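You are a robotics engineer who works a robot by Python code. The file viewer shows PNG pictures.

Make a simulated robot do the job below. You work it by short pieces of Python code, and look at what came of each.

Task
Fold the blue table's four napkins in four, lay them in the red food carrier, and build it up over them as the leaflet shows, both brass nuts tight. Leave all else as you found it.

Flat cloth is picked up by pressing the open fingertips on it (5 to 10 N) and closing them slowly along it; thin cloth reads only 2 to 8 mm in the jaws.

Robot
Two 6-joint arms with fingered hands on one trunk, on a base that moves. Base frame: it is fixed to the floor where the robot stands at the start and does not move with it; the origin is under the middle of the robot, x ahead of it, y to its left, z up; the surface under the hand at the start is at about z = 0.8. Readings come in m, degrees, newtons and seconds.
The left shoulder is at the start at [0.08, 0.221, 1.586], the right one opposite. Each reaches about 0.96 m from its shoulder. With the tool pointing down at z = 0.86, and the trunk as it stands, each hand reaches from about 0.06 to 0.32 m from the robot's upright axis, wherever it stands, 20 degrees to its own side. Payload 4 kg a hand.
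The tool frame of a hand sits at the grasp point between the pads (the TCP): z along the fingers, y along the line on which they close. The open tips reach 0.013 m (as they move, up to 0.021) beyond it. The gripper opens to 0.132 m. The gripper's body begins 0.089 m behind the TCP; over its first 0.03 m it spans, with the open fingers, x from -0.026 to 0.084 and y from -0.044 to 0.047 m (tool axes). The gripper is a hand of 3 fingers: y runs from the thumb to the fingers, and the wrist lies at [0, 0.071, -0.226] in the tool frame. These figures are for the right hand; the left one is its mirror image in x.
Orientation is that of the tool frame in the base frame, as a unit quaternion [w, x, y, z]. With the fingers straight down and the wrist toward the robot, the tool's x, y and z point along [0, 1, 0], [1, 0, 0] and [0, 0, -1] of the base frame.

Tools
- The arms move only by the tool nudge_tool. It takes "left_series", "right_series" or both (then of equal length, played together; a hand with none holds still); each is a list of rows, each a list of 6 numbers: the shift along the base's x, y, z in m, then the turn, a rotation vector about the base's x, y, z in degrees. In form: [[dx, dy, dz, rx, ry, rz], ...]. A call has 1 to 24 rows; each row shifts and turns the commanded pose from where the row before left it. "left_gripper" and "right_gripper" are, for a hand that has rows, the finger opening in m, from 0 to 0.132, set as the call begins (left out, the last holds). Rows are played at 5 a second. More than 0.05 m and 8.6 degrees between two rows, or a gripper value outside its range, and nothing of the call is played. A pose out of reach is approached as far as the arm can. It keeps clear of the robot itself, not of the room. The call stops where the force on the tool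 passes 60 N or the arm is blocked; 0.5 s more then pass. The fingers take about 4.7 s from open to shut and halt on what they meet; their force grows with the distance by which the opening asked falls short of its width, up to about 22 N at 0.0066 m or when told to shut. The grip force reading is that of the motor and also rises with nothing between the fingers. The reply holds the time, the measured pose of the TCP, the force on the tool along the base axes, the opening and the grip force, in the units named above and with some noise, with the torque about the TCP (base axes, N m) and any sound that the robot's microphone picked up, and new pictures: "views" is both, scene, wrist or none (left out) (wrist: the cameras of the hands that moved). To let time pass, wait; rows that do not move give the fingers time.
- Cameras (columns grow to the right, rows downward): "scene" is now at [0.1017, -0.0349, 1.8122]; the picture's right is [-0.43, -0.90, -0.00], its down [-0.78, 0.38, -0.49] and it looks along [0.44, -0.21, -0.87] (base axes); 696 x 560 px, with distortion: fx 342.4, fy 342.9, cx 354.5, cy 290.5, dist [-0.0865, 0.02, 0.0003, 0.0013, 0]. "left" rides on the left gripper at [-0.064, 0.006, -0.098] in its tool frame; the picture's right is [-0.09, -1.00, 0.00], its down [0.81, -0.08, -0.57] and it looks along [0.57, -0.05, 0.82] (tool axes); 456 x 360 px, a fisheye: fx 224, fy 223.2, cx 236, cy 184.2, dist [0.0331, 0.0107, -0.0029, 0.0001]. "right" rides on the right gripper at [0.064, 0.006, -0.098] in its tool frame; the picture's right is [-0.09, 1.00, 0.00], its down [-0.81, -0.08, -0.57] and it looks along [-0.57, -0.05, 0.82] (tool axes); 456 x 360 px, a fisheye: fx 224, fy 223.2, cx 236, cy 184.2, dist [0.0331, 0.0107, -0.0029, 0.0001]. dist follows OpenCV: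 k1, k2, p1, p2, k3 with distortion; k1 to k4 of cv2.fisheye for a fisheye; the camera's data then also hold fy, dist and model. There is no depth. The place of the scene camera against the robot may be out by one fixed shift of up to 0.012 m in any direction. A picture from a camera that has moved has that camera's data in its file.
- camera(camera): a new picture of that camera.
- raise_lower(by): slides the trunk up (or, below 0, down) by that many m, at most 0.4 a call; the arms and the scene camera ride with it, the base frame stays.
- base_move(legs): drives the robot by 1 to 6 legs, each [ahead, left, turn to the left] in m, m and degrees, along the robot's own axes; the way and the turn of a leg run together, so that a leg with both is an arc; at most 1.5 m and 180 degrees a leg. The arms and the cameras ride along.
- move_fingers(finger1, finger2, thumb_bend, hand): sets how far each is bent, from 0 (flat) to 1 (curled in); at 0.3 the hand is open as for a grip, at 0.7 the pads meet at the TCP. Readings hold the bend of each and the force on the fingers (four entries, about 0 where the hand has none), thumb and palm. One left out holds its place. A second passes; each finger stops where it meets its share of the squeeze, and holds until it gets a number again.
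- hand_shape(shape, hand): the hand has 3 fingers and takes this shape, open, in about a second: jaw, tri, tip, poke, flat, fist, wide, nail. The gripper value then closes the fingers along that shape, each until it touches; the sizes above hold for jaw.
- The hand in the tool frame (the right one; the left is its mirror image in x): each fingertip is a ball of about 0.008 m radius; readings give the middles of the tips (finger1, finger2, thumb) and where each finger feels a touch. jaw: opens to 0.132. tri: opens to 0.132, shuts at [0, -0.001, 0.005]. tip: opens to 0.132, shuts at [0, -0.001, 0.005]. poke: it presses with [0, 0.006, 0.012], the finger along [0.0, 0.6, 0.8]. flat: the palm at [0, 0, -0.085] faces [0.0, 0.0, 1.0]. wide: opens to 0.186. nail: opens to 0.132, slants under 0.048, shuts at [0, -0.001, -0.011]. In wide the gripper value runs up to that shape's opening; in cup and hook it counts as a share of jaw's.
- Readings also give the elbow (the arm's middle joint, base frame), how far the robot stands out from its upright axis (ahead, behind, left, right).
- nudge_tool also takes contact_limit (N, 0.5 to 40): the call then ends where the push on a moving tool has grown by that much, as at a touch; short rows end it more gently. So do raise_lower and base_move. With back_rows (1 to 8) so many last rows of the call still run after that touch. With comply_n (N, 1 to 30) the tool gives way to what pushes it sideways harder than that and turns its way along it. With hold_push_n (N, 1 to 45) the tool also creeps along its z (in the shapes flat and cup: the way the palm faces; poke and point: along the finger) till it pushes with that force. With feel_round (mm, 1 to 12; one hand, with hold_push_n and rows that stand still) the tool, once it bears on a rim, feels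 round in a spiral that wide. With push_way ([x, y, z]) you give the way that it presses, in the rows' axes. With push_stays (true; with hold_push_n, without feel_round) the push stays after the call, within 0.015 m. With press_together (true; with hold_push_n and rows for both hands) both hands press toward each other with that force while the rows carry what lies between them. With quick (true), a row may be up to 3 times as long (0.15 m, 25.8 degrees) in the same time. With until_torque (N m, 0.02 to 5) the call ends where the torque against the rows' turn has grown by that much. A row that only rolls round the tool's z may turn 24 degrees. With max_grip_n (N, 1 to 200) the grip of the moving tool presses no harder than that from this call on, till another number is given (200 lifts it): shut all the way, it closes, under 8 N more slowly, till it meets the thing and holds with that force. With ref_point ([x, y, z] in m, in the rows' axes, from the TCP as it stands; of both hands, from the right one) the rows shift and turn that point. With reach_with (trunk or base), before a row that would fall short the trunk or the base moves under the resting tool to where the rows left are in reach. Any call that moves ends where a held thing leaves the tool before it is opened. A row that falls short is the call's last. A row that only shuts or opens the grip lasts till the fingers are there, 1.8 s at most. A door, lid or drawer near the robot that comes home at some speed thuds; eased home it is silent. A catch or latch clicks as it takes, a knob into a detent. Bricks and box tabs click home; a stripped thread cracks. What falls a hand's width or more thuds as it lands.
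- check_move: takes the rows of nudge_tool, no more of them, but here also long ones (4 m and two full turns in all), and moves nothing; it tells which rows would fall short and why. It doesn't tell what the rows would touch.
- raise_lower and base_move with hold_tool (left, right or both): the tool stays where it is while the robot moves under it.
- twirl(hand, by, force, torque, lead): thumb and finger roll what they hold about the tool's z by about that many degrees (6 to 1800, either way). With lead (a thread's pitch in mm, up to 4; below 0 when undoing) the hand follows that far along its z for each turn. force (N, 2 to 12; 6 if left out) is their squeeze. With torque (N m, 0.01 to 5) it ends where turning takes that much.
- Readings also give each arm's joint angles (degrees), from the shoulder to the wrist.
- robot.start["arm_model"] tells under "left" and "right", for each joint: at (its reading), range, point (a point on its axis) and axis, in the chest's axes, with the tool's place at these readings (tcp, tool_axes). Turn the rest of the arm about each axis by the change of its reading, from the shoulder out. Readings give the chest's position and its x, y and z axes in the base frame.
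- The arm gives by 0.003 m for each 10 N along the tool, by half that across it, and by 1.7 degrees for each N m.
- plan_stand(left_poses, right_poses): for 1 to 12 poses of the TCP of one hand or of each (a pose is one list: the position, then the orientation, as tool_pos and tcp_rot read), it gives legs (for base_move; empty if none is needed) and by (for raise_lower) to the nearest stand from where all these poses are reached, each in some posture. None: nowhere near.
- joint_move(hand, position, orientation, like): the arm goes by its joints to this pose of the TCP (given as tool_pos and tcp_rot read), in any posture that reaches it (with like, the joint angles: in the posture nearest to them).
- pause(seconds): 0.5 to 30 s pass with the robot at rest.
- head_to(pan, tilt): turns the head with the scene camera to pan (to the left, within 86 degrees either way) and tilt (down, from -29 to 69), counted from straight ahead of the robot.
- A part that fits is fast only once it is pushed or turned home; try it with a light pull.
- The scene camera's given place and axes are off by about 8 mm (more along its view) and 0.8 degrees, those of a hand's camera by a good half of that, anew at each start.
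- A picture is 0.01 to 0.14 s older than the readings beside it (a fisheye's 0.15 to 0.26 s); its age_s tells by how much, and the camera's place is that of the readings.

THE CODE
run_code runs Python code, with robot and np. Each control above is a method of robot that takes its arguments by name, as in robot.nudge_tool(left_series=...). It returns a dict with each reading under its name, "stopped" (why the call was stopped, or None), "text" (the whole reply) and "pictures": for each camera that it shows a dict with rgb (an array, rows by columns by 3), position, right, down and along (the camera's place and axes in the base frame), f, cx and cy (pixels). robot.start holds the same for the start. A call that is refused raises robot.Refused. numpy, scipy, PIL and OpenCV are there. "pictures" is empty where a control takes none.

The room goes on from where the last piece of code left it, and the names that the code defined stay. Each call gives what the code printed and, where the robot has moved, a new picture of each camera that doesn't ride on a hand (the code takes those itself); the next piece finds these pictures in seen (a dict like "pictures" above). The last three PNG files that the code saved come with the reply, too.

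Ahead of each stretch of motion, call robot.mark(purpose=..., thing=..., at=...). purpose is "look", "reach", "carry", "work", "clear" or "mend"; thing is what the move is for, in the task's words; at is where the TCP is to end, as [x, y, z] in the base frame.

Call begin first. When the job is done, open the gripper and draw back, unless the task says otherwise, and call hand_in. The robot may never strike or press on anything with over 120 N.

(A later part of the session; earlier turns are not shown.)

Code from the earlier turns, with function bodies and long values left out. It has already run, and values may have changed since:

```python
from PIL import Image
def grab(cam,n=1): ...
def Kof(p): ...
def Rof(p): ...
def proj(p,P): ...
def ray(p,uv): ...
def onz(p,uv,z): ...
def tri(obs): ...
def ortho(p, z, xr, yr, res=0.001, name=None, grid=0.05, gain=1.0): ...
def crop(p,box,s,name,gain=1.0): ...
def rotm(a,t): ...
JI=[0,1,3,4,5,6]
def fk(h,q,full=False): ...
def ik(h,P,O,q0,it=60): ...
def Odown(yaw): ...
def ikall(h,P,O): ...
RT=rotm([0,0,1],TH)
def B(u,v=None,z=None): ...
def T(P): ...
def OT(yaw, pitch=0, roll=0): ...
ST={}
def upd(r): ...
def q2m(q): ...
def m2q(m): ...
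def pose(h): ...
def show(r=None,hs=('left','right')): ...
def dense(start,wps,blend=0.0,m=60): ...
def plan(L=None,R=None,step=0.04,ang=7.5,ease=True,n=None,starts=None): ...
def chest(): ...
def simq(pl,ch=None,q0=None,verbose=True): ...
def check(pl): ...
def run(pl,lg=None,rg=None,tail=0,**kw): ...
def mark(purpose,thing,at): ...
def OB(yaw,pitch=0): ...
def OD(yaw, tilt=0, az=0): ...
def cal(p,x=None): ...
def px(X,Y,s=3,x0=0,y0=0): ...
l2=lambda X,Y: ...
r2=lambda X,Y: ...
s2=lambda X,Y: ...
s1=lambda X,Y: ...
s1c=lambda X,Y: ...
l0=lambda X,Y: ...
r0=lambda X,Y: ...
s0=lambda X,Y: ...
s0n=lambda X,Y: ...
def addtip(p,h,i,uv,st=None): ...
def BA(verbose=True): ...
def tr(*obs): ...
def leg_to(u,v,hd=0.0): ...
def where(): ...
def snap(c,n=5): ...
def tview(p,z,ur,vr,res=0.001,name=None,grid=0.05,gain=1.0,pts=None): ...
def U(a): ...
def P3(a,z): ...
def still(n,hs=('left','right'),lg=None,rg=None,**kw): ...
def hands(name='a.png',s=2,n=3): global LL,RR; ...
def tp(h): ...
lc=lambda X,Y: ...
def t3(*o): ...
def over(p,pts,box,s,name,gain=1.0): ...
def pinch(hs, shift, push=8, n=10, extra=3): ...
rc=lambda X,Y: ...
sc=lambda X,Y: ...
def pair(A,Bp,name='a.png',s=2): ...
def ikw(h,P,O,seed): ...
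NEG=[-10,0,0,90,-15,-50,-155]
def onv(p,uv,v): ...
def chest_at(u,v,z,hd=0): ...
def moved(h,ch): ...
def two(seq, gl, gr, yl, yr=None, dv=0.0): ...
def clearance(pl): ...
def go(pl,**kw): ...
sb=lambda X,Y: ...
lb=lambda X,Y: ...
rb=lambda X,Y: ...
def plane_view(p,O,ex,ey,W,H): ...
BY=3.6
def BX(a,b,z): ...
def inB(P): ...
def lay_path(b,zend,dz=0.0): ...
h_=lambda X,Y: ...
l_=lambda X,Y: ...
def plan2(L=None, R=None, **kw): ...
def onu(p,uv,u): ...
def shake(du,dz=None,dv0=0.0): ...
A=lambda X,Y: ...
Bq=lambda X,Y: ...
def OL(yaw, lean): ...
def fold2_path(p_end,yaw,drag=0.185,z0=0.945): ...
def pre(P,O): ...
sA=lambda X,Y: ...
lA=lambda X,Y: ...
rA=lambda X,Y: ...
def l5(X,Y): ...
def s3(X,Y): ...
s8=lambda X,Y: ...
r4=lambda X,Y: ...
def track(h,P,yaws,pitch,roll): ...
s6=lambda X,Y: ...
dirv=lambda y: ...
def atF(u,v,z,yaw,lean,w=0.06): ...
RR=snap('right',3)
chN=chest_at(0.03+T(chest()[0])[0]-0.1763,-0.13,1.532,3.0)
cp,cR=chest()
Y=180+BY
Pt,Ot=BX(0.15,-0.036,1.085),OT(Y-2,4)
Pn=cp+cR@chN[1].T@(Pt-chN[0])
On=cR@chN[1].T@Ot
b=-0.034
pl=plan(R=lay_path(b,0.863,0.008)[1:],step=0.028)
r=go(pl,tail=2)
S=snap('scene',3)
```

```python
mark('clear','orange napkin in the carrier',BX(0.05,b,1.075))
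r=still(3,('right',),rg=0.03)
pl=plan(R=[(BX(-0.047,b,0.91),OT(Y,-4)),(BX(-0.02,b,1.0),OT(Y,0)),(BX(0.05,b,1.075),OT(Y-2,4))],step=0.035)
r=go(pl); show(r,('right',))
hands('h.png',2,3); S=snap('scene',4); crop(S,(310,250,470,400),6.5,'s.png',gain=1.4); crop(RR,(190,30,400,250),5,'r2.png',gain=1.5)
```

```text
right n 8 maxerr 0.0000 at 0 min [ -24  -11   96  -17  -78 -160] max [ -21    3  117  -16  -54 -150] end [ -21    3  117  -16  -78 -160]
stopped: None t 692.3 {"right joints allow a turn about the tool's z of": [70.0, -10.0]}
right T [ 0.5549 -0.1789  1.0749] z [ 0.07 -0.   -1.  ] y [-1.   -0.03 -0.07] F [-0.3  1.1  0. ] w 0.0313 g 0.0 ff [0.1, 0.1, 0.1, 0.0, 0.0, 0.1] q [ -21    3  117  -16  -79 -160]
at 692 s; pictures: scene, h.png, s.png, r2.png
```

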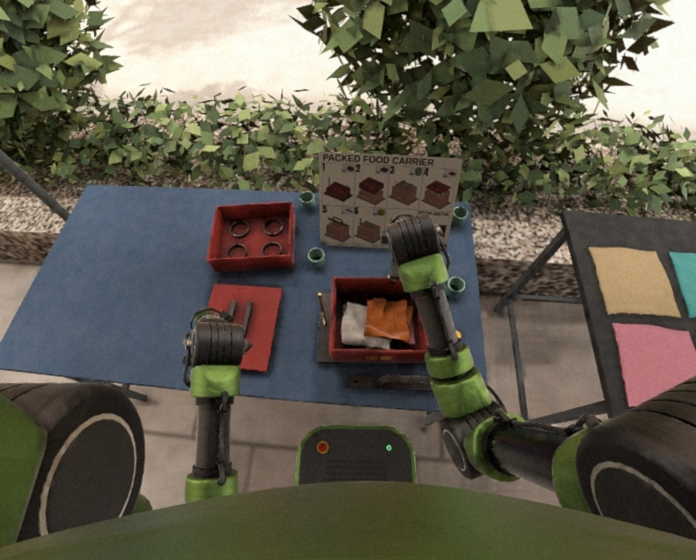

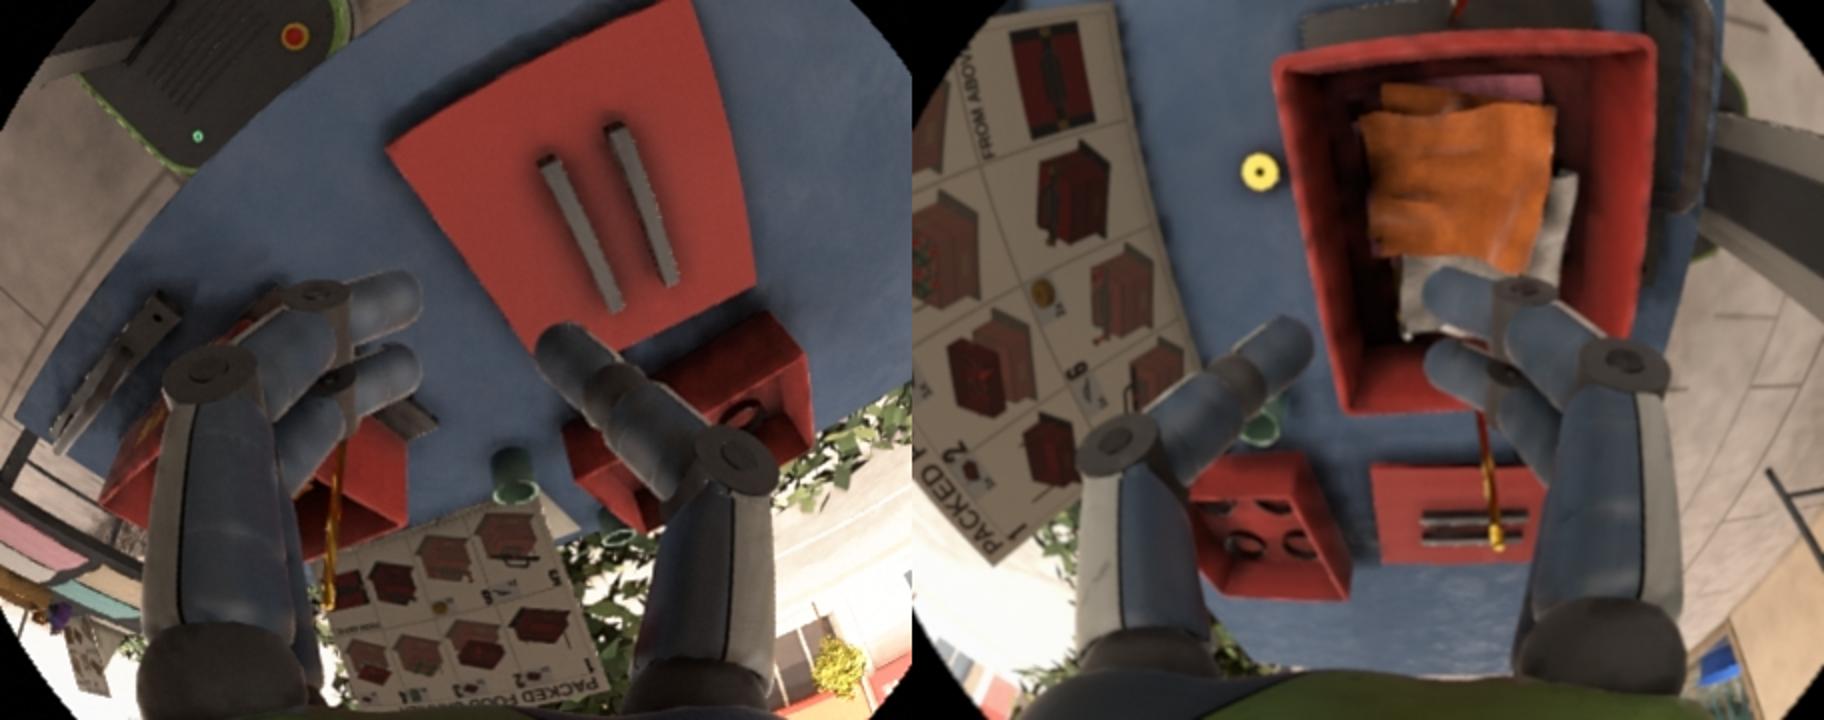

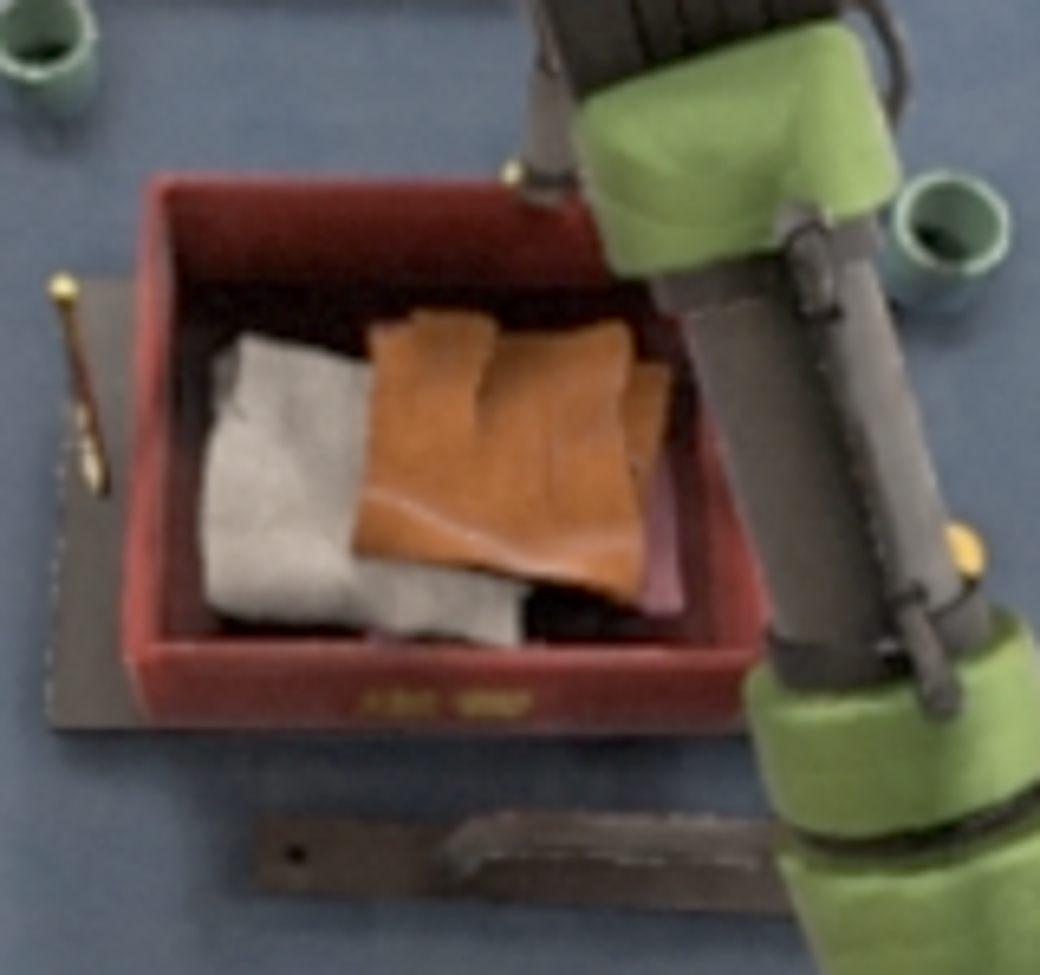

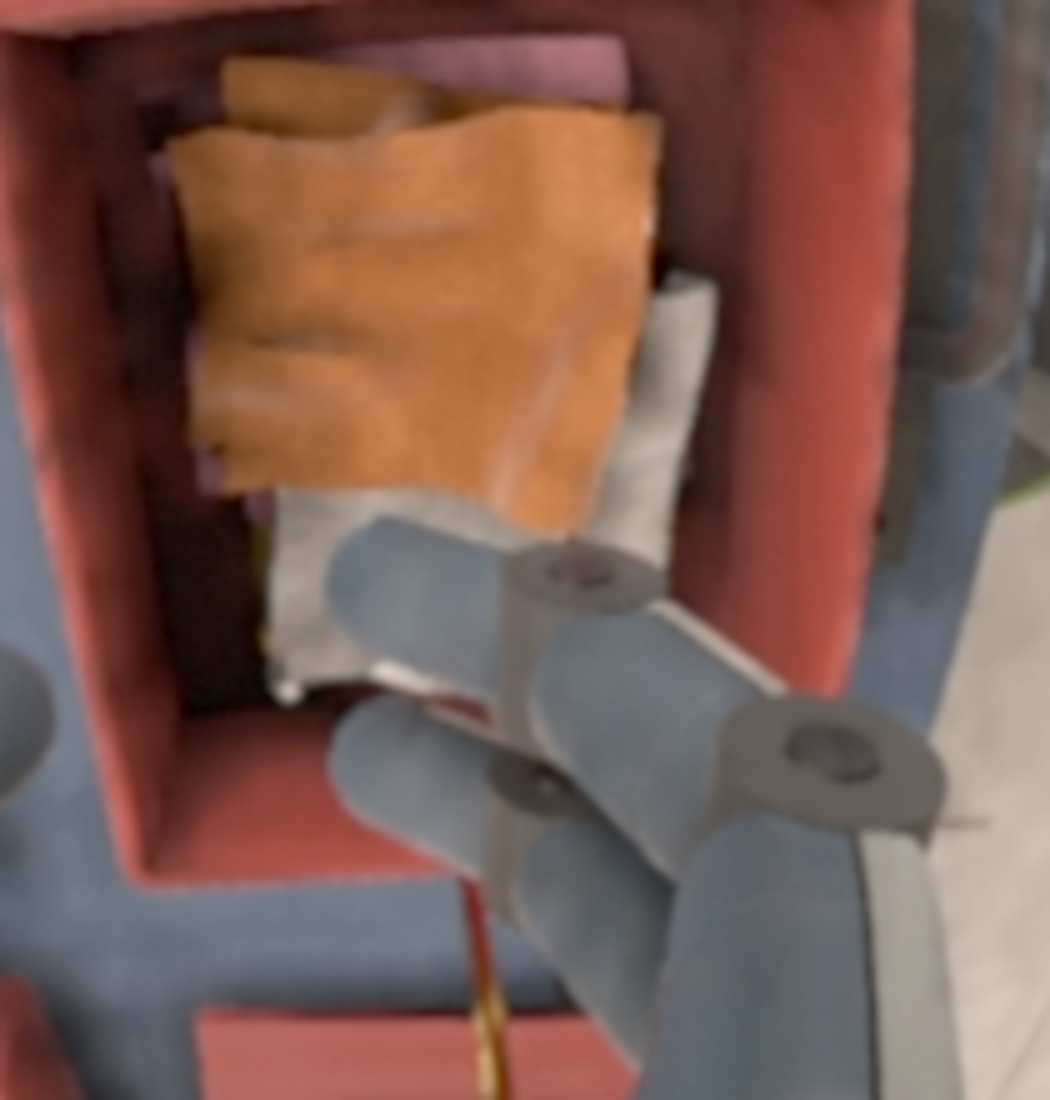

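```python
s65=lambda X,Y_: px(X,Y_,6.5,310,250); r5=lambda X,Y_: px(X,Y_,5,190,30)
print(t3((S,s65(355,555)),(RR,r5(575,535))), t3((S,s65(637,603)),(RR,r5(660,118))), t3((S,s65(625,322)),(RR,r5(168,142))), t3((S,s65(668,367)),(RR,r5(226,60))))
SC=snap('scene',8); RC=snap('right',8); LC=snap('left',8)
crop(SC,(195,180,345,290),8,'s.png',gain=1.4)
# leaflet from the right camera, rotated upright
im=Image.fromarray(np.clip(255*(RC['rgb']/255.)**(1/1.7),0,255).astype(np.uint8)).crop((0,0,150,290)).resize((750,1450),Image.BICUBIC).rotate(-90,expand=True); im.save('r2.png')
crop(LC,(150,240,330,360),7,'l2.png',gain=1.7)
```

```text
(array([ 0.46  , -0.1115,  0.8533]), [0.0026, 0.0026]) (array([ 0.445 , -0.2354,  0.8554]), [0.0017, 0.0017]) (array([ 0.5805, -0.2293,  0.8469]), [0.0011, 0.0011]) (array([ 0.5636, -0.2509,  0.8382]), [0.0019, 0.0019])
at 692 s; pictures: s.png, r2.png, l2.png
```

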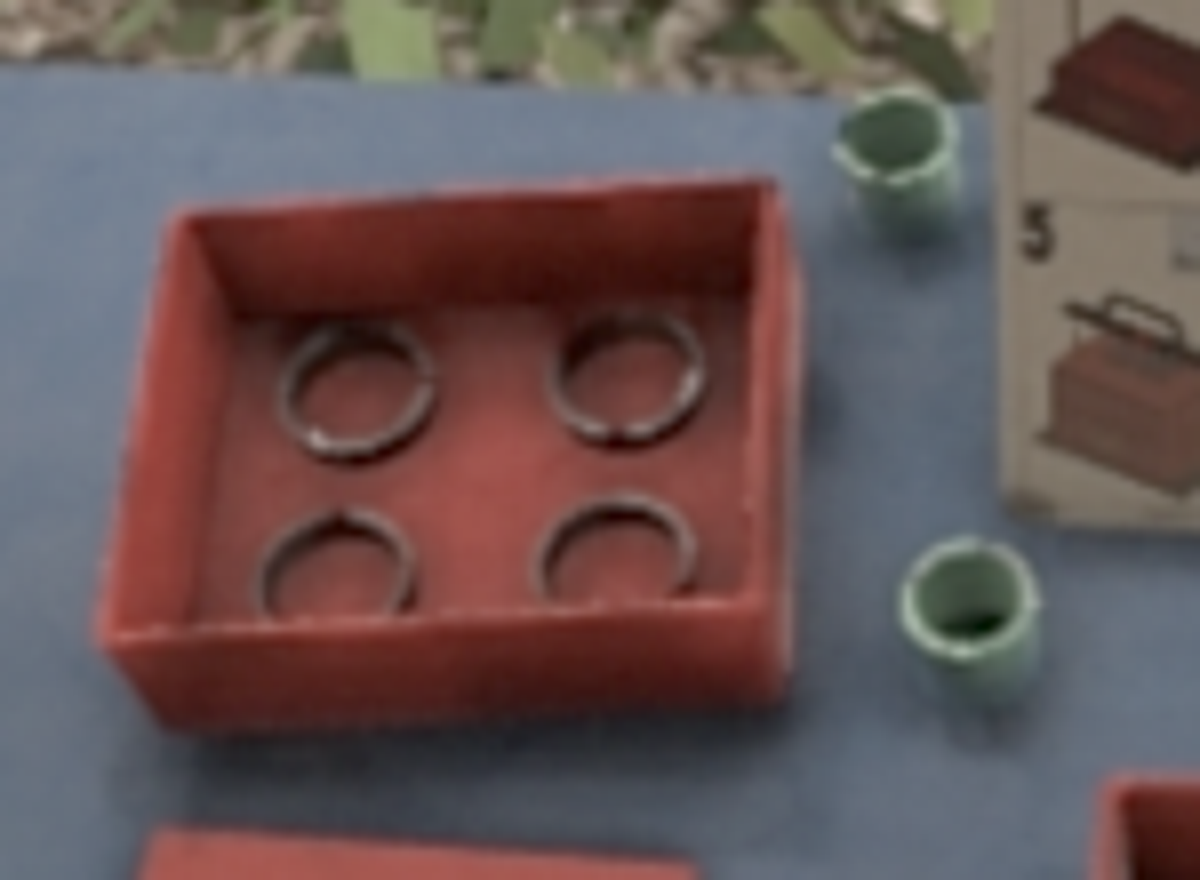

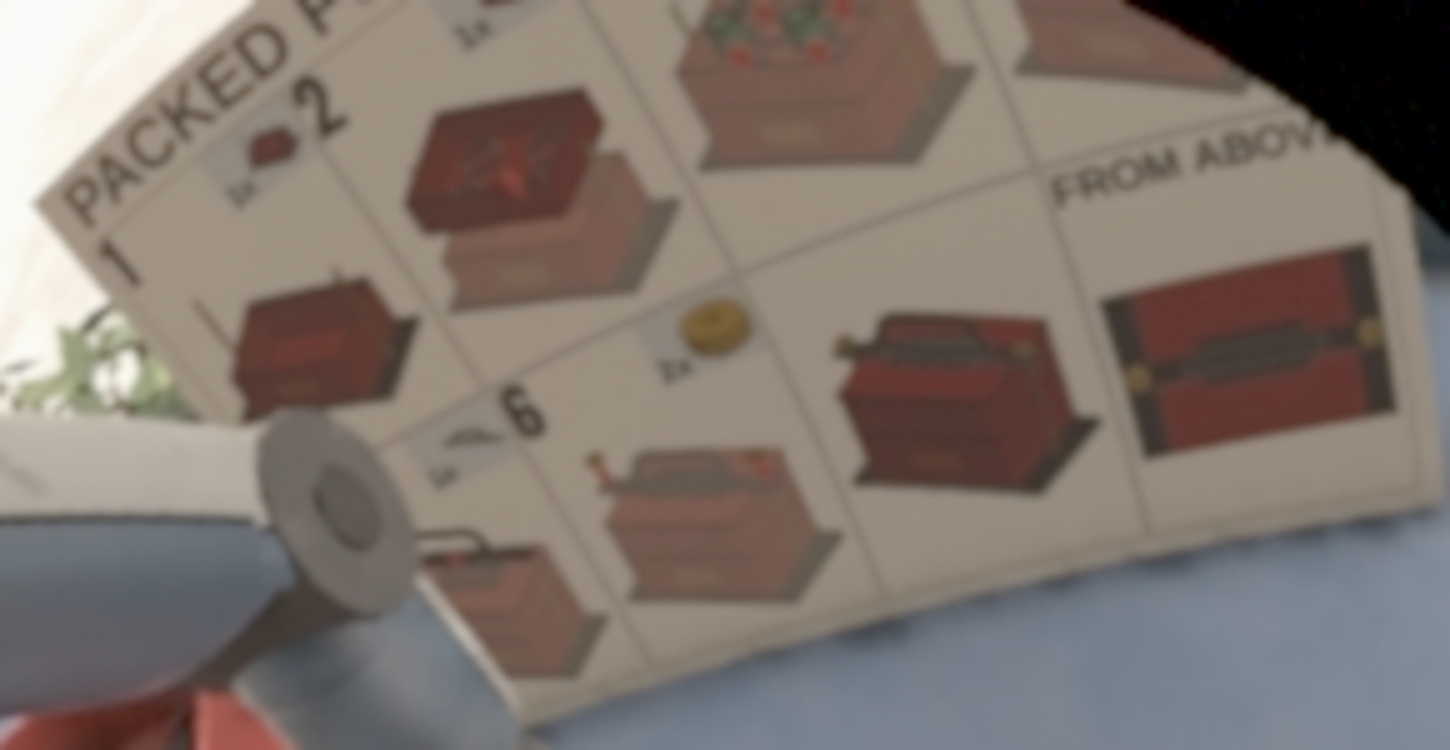

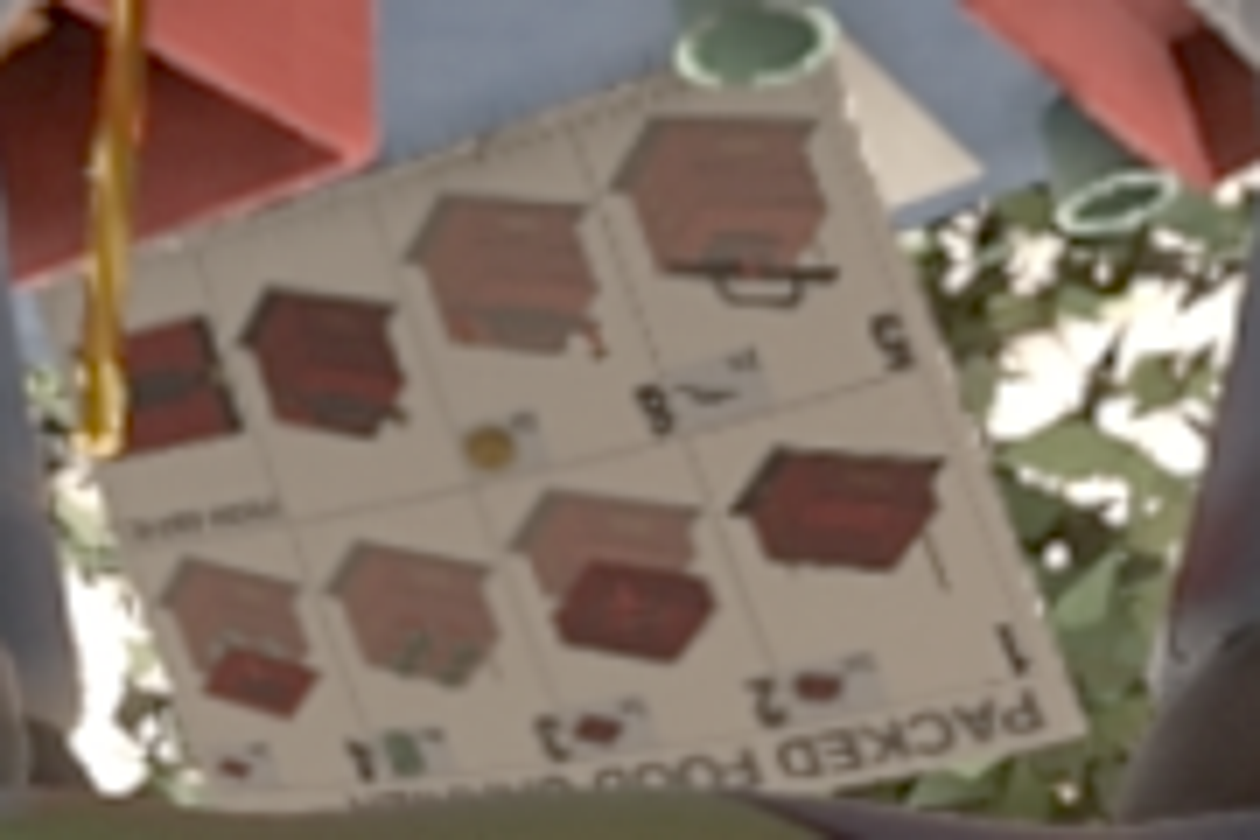

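```python
TC=np.array([0.7768,0.2712]); TY=7.5
def FX(c,yw,a,b,z):
    cs,sn=np.cos(np.radians(yw)),np.sin(np.radians(yw)); return B(c[0]+cs*a-sn*b,c[1]+sn*a+cs*b,z)
TX=lambda a,b,z: FX(TC,TY,a,b,z)
print(ST['stands out'],ST['trunk travel left (down, up)'])
def reach(h,P,O,ch,seed=None):
    cp,cR=ch; q,e=ik(h,cR.T@(P-cp),cR.T@O,np.array(NEG if seed is None else seed,float),100)
    pts=fk(h,q,True)[2]
    return round(e,4),q[JI].round().astype(int).tolist(),T(cp+cR@pts[3]).round(2).tolist()
for cz in (1.50,1.47,1.44):
    ch=chest_at(0.168,0.191,cz,7.5)
    print(cz,'R',reach('right',TX(0.103,-0.075,0.858),OT(180+TY),ch),'L',reach('left',TX(-0.103,0.075,0.858),OT(180+TY),ch))
for bu in (0.0,0.04):
  ch=chest_at(bu,-0.148-(0.503-bu)*np.tan(np.radians(BY)),1.575,BY)
  for z in (1.10,0.96):
    print(bu,z,'R',reach('right',BX(0.103,-0.075,z),OT(180+BY),ch),'L',reach('left',BX(-0.103,0.075,z),OT(180+BY),ch))
```

```text
[0.58, 0.29, 0.34, 0.31] [-0.784, 0.056]
1.5 R (np.float64(0.0001), [-14, 45, 20, -20, -27, -151], [0.62, 0.12, 1.18]) L (np.float64(0.0001), [-22, 2, 87, -18, -53, -152], [0.37, 0.38, 1.09])
1.47 R (np.float64(0.0), [-14, 38, 38, -15, -38, -157], [0.61, 0.12, 1.14]) L (np.float64(0.0002), [-22, 1, 93, -17, -58, -154], [0.37, 0.38, 1.07])
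1.44 R (np.float64(0.0001), [-14, 36, 48, -13, -45, -160], [0.6, 0.12, 1.11]) L (np.float64(0.0), [-22, 1, 98, -16, -62, -155], [0.37, 0.38, 1.05])
0.0 1.1 R (np.float64(0.0001), [-18, 18, 95, -12, -74, -163], [0.34, -0.3, 1.24]) L (np.float64(0.0), [-30, -10, 128, -19, -82, -153], [0.14, 0.01, 1.22])
0.0 0.96 R (np.float64(0.0), [-18, 16, 74, -14, -52, -157], [0.32, -0.3, 1.19]) L (np.float64(0.0), [-30, -14, 107, -22, -60, -144], [0.12, 0.02, 1.17])
0.04 1.1 R (np.float64(0.0001), [-19, 12, 103, -12, -77, -162], [0.35, -0.3, 1.23]) L (np.float64(0.0001), [-35, -16, 133, -22, -83, -149], [0.15, 0.02, 1.22])
0.04 0.96 R (np.float64(0.0), [-19, 9, 82, -15, -55, -156], [0.33, -0.31, 1.18]) L (np.float64(0.0), [-35, -19, 112, -25, -61, -139], [0.13, 0.04, 1.17])
at 692 s; pictures: none, as the robot has not moved
```

```python
mark('reach','tray with rings',TX(0.103,-0.075,0.858))
r=upd(robot.base_move(legs=[leg_to(0.170,0.191,7.5)])); print(r['stopped']); where()
r=upd(robot.raise_lower(by=1.46-ST['chest position'][2])); show(r); where()
ST1=snap('scene',4)
pl=plan(L=[(TX(-0.17,0.15,0.965),OT(-150,6)),(TX(-0.103,0.075,0.935),OT(180+TY))],R=[(TX(0.04,-0.085,0.985),OT(180+TY,2)),(TX(0.103,-0.075,0.935),OT(180+TY))])
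clearance(pl); r=go(pl,lg=0.04,rg=0.04,tail=1); show(r)
hands('h.png',2,4); S=snap('scene',4); tview(ST1,0.876,(0.60,0.98),(0.06,0.48),0.0005,'s.png',gain=1.3)
```

```text
None
base [0.1702 0.1922] hd 7.6 chest z 1.532
stopped: None t 696.0 {}
left T [0.48   0.518  0.9479] z [ 0.17  0.02 -0.98] y [-0.53 -0.84 -0.11] F [ 0.7 -0.5 -0.5] w 0.0313 g 0.0 ff [0.0, 0.0, 0.1, 0.1, 0.1, 0.1] q [   2  -30  134  -30  -68 -127]
right T [0.6909 0.1668 1.0033] z [ 0.07  0.01 -1.  ] y [-0.99 -0.09 -0.07] F [ 0.2  0.1 -0.7] w 0.0313 g 0.0 ff [0.0, 0.0, 0.1, 0.0, 0.1, 0.0] q [ -21    3  117  -16  -79 -160]
base [0.1704 0.1927] hd 7.6 chest z 1.4596
min axis distance between arms 0.196
left n 9 maxerr 0.0000 at 2 min [ -22  -30  106  -31  -76 -158] max [   2    2  134  -15  -68 -127] end [ -22    2  106  -15  -72 -158]
right n 9 maxerr 0.0000 at 8 min [ -20    3   61  -16  -78 -165] max [ -14   34  117  -11  -56 -160] end [ -14   34   61  -11  -56 -163]
stopped: None t 699.1 {"left joints allow a turn about the tool's z of": [10.0, -80.0], "right joints allow a turn about the tool's z of": [70.0, 0.0]}
left T [0.6643 0.3316 0.9343] z [ 0.  0. -1.] y [-0.99 -0.13 -0.  ] F [ 0.1 -0.1 -0.4] w 0.0405 g 0.1 ff [0.0, 0.1, 0.0, 0.1, 0.0, 0.0] q [ -22    2  107  -15  -72 -158]
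right T [0.8883 0.2093 0.9341] z [-0.   -0.01 -1.  ] y [-0.99 -0.13  0.  ] F [-0.5  0.2 -0.8] w 0.0402 g 0.1 ff [0.0, 0.1, 0.0, 0.0, 0.1, 0.0] q [ -15   34   62  -11  -57 -163]
at 699 s; pictures: scene, h.png, s.png
```

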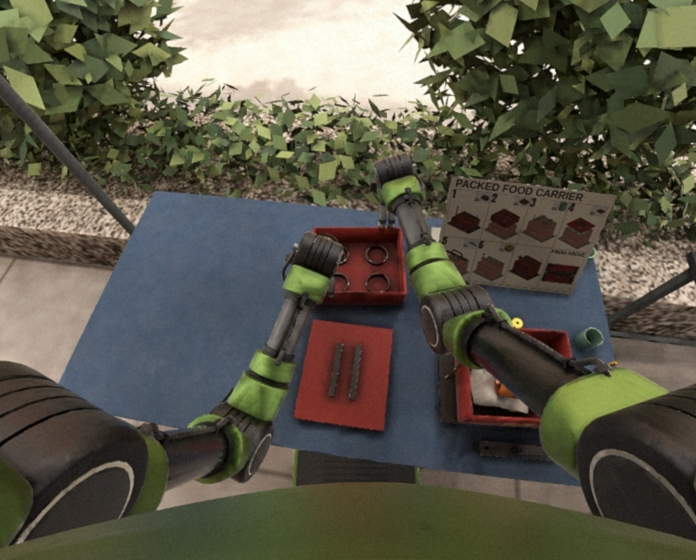

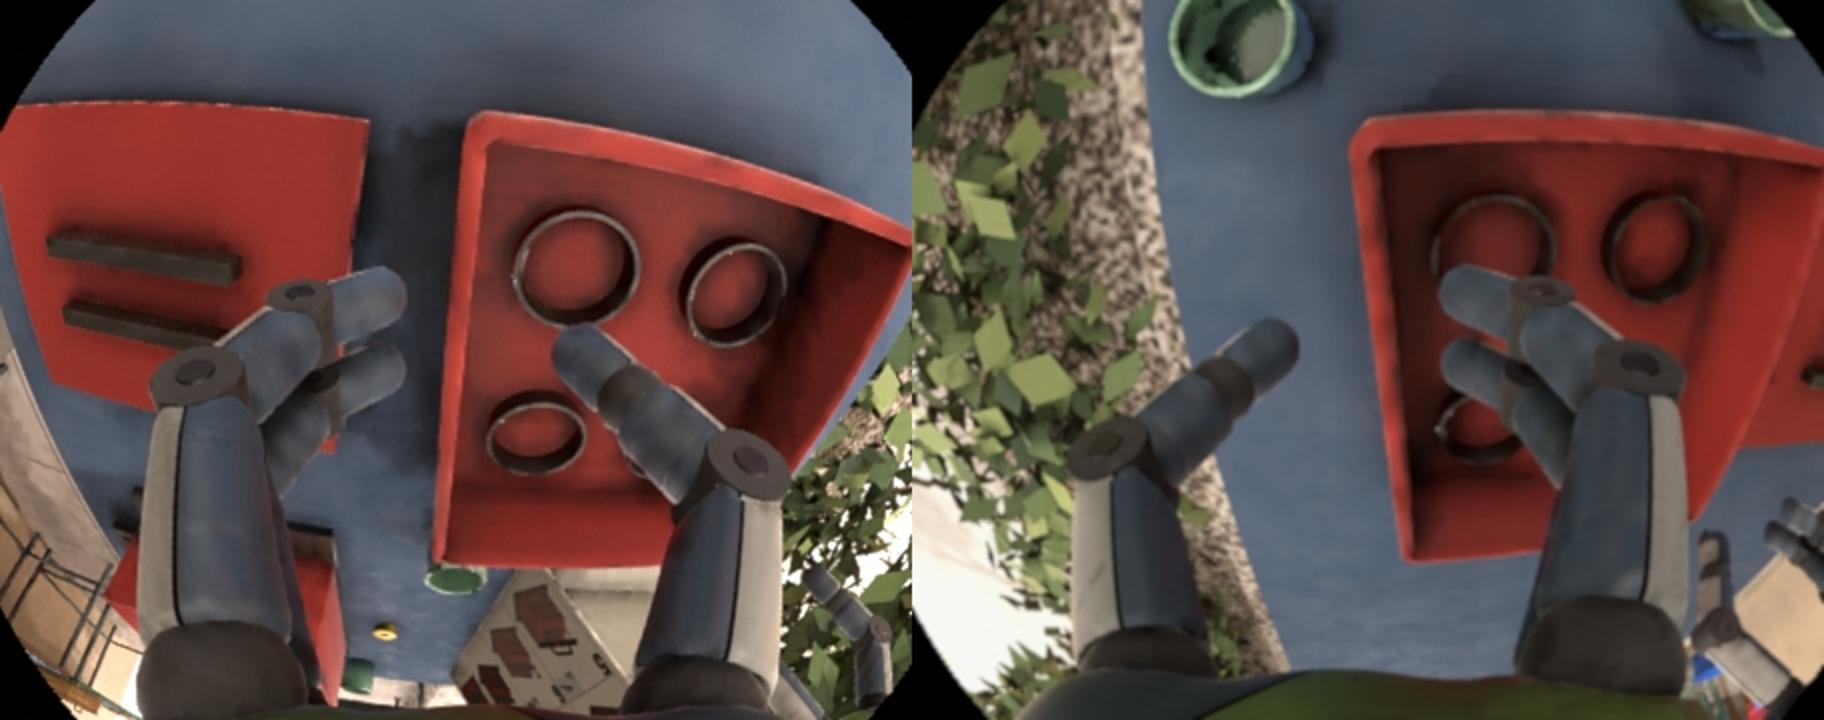

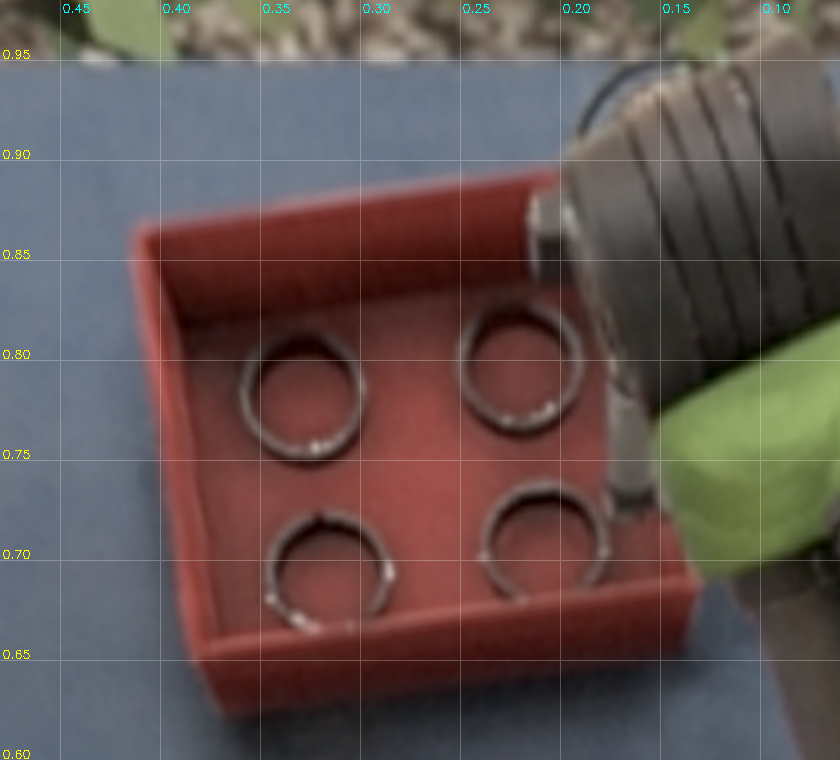

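```python
def fview(p,z,c,yw,ar,br,res=0.0005,name=None,grid=0.02,gain=1.0):
    q=dict(p); Rf=RT@rotm([0,0,1],np.radians(yw)); o=B(c[0],c[1],0)
    q['position']=(p['position']-o)@Rf
    for k in('right','down','along'): q[k]=p[k]@Rf
    return ortho(q,z,ar,br,res,name,grid,gain)
LT=snap('left',8); RT_=snap('right',8)
fview(LT,0.876,TC,TY,(-0.14,0.14),(-0.16,0.16),0.0003,'l.png',gain=1.2)
fview(RT_,0.876,TC,TY,(-0.14,0.14),(-0.16,0.16),0.0003,'r.png',gain=1.2)
```

```text
at 699 s; pictures: l.png, r.png
```

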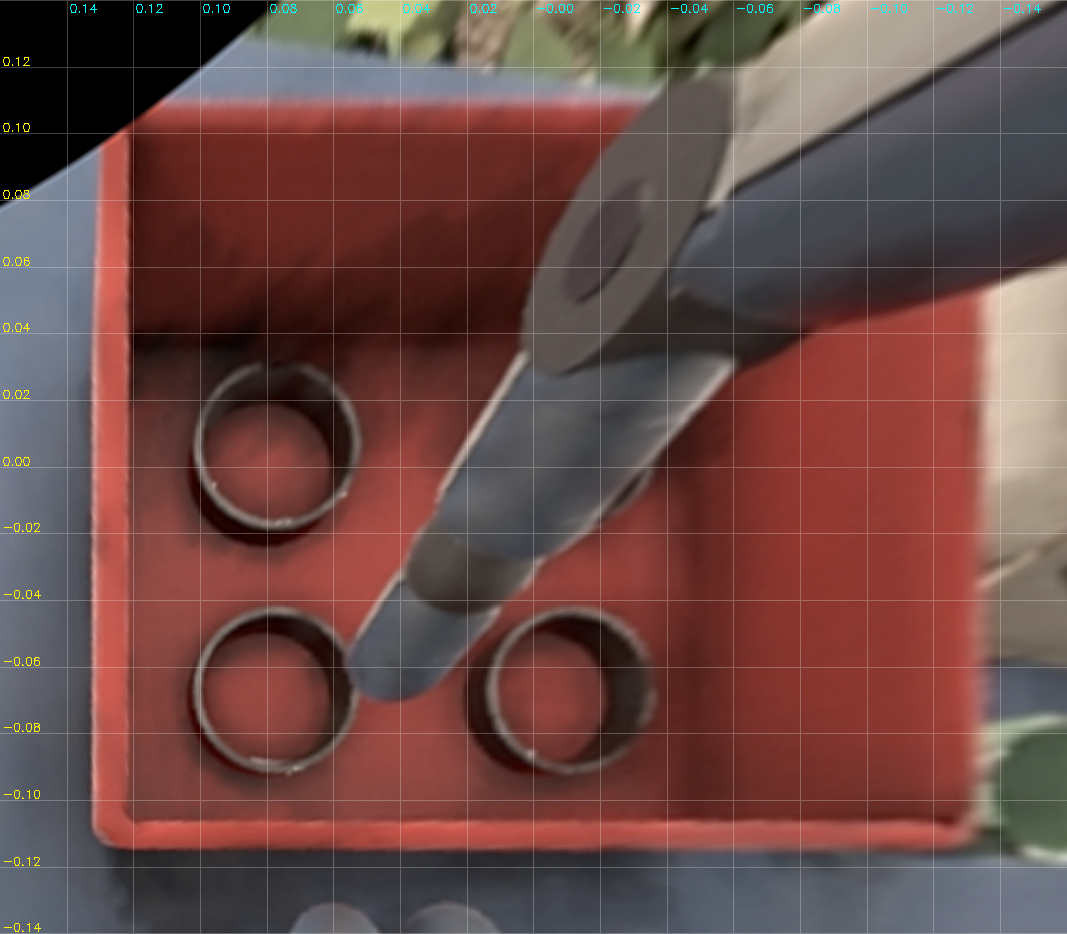

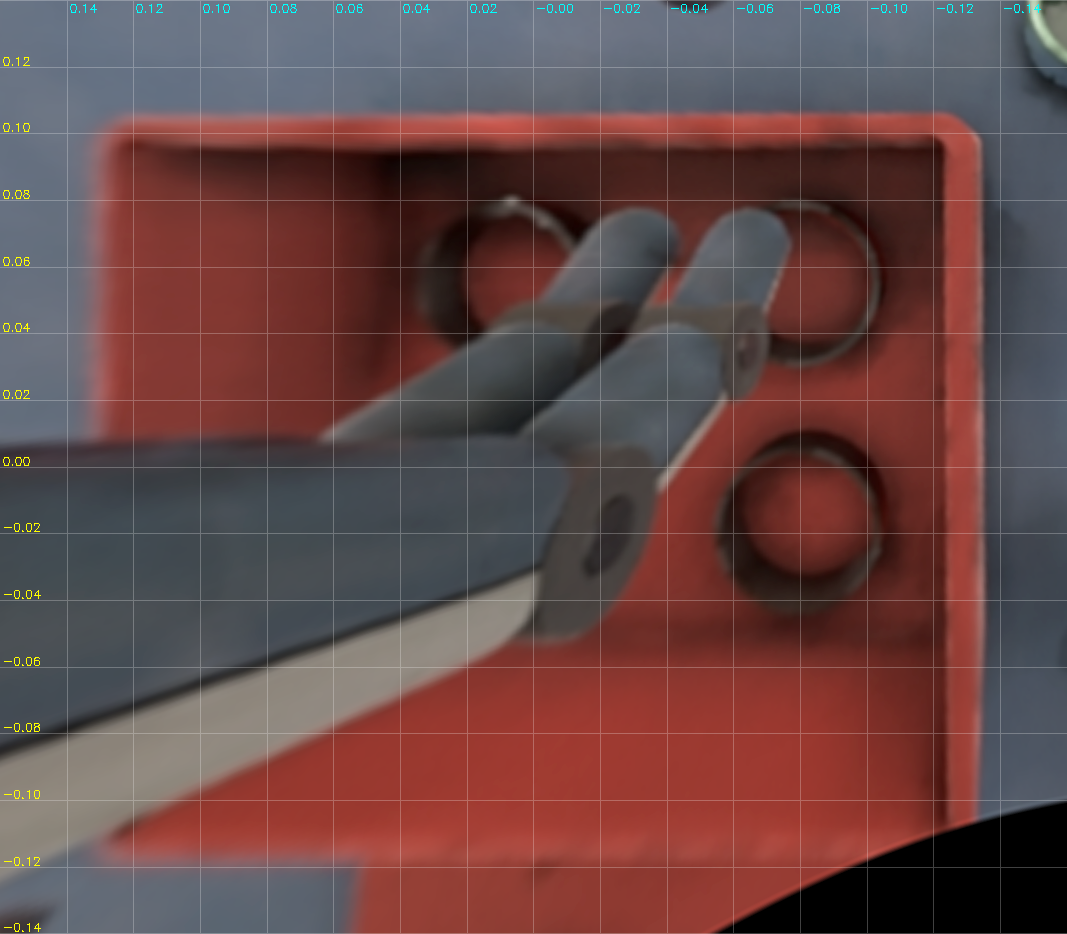

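```python
TC=T(TX(-0.0045,-0.001,0))[:2]; print(TC)
pl=plan(L=[(TX(-0.1055,0.075,0.90),OT(180+TY)),(TX(-0.1055,0.075,0.857),OT(180+TY))],R=[(TX(0.1055,-0.075,0.90),OT(180+TY)),(TX(0.1055,-0.075,0.857),OT(180+TY))],step=0.025)
r=go(pl,tail=2); show(r); F0={h:np.array(ST[h+'_mean force']) for h in('left','right')}
r=still(4,lg=0,rg=0,max_grip_n=200); show(r)
print(ST['left_touch'],ST['right_touch'],ST['left_fingertips'],ST['right_fingertips'])
hands('h.png',2,2)
```

```text
[0.77246902 0.26962119]
left n 5 maxerr 0.0002 at 5 min [ -23    0   96  -17  -71 -157] max [ -22    2  107  -15  -59 -153] end [ -23    0   96  -17  -59 -153]
right n 5 maxerr 0.0002 at 1 min [ -14   34   44  -14  -56 -163] max [ -14   36   61  -11  -42 -159] end [ -14   36   44  -14  -42 -159]
stopped: None t 700.5 {'left_mean force': [0.52, -0.06, 0.26], 'right_mean force': [0.38, 0.07, -0.51], "left joints allow a turn about the tool's z of": [10.0, -100.0], "right joints allow a turn about the tool's z of": [40.0, 0.0]}
left T [0.6582 0.3304 0.8569] z [-0.  0. -1.] y [-0.99 -0.13  0.  ] F [ 0.5 -0.1  0.3] w 0.0405 g 0.0 ff [0.0, 0.1, 0.0, 0.1, 0.1, 0.0] q [ -23    0   96  -17  -60 -153]
right T [0.8862 0.2092 0.8579] z [ 0.  0. -1.] y [-0.99 -0.13 -0.  ] F [ 0.3  0.2 -0.6] w 0.0402 g 0.0 ff [0.0, 0.0, 0.0, 0.0, 0.0, 0.1] q [ -14   35   46  -14  -42 -159]
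stopped: None t 703.6 {'left_mean force': [0.5, 0.07, 0.42], 'left_touch': [[-0.0112, 0.0037, 0.0049], [0.0118, 0.0032, 0.0041], [-0.0002, -0.0037, 0.0026]], 'right_mean force': [0.12, 0.03, -0.26], 'right_touch': [[0.0118, 0.0021, 0.0047], [-0.0113, 0.0031, 0.0052], [0.0002, -0.0046, 0.0025]], "left joints allow a turn about the tool's z of": [10.0, -100.0], "right joints allow a turn about the tool's z of": [40.0, 0.0]}
left T [0.6583 0.3303 0.8563] z [-0.  0. -1.] y [-0.99 -0.13  0.  ] F [0.6 0.3 0.4] w 0.0065 g 22.1 ff [9.8, 9.3, 0.0, 0.1, 18.8, 0.0] q [ -23    0   96  -17  -60 -153]
right T [0.8867 0.2092 0.8573] z [ 0.  0. -1.] y [-0.99 -0.13 -0.  ] F [-0.   0.1 -0.1] w 0.0046 g 22.1 ff [9.5, 10.0, 0.0, 0.0, 20.0, 0.0] q [ -14   35   45  -14  -42 -159]
[[-0.0112, 0.0037, 0.0049], [0.0118, 0.0032, 0.0041], [-0.0002, -0.0037, 0.0026]] [[0.0118, 0.0021, 0.0047], [-0.0113, 0.0031, 0.0052], [0.0002, -0.0046, 0.0025]] [[-0.0127, 0.0091, 0.005], [0.0121, 0.0102, 0.0037], [0.0, -0.0101, 0.0037]] [[0.0124, 0.0096, 0.0055], [-0.0114, 0.009, 0.005], [-0.0001, -0.011, 0.0022]]
at 704 s; pictures: scene, h.png
```

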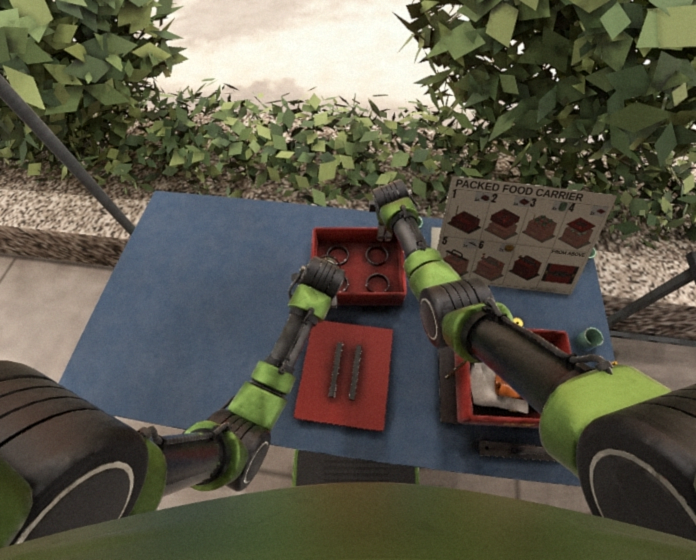

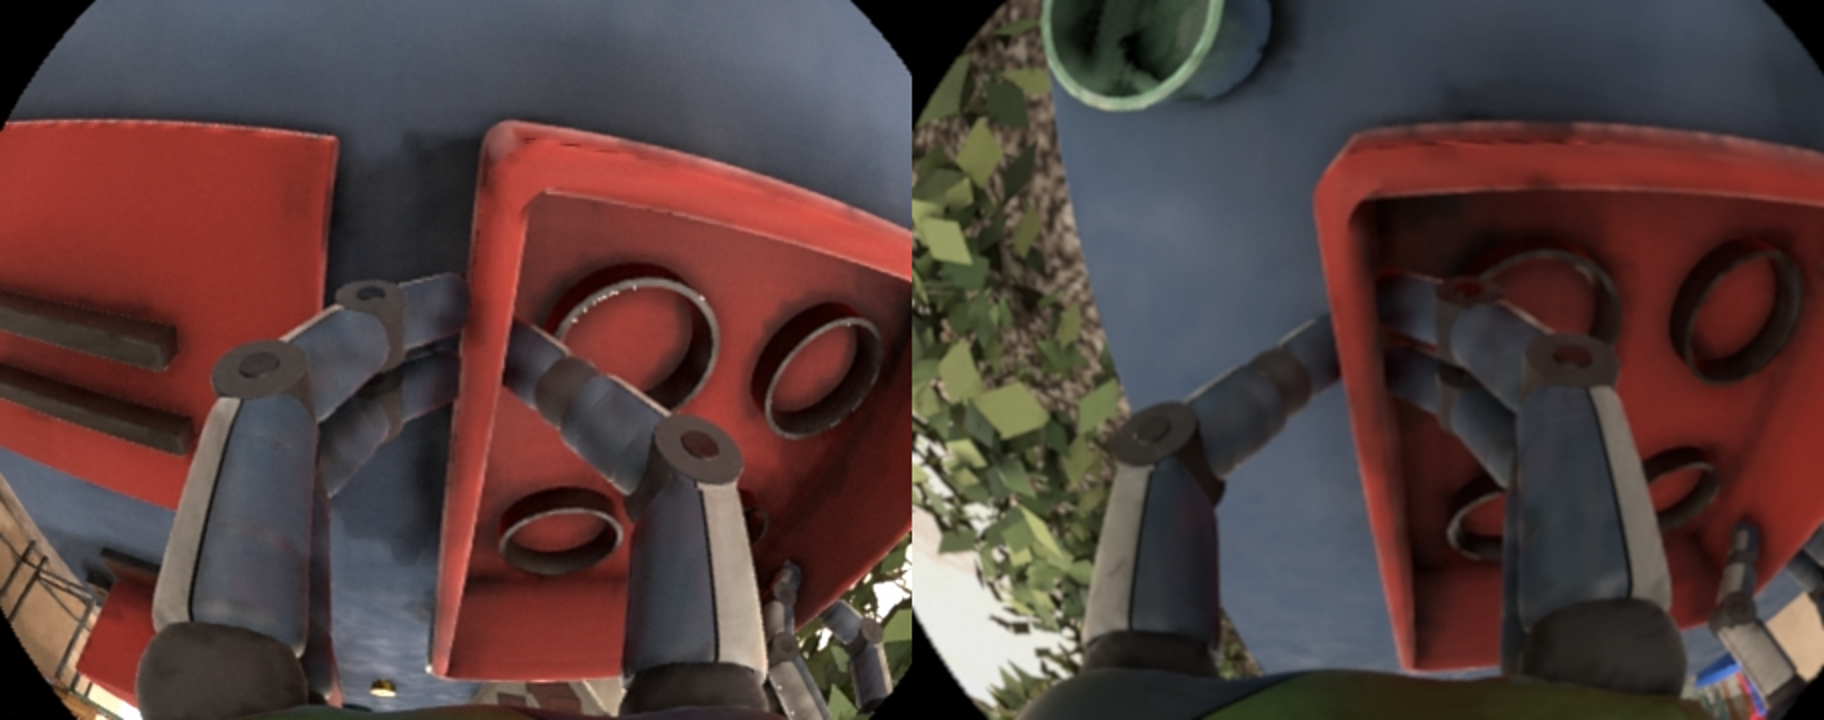

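```python
LG=snap('left',4); RG=snap('right',4)
mark('carry','tray with rings onto the carrier',BX(0.1055,-0.075,0.96))
r=upd(robot.raise_lower(by=0.115)); r=upd(robot.pause(seconds=0.5)); show(r); print(ST['left_moment'],ST['right_moment'])
hands('h.png',2,3)
```

```text
stopped: None t 706.0 {'left_mean force': [0.26, 0.2, -3.09], 'left_touch': [[-0.0117, 0.004, 0.0052], [0.012, 0.0035, 0.0037], [0.0001, -0.0045, 0.0027]], 'right_mean force': [-0.48, 0.49, -2.3], 'right_touch': [[0.0109, 0.0027, 0.0047], [-0.0114, 0.0031, 0.0042], [-0.0006, -0.0053, 0.003]]}
left T [0.6583 0.3297 0.9727] z [-0.  0. -1.] y [-0.99 -0.13  0.  ] F [ 0.3  0.1 -3.2] w 0.0065 g 22.1 ff [10.1, 9.2, 0.1, 0.0, 18.8, 0.0] q [ -23    0   96  -17  -60 -153]
right T [0.8868 0.209  0.972 ] z [ 0.  0. -1.] y [-0.99 -0.13 -0.  ] F [-0.4  0.3 -2.7] w 0.0046 g 21.6 ff [9.5, 10.2, 0.0, 0.0, 20.1, 0.0] q [ -14   35   45  -14  -42 -159]
[0.07, 0.11, 0.01] [-0.12, -0.08, -0.02]
at 706 s; pictures: scene, h.png
```

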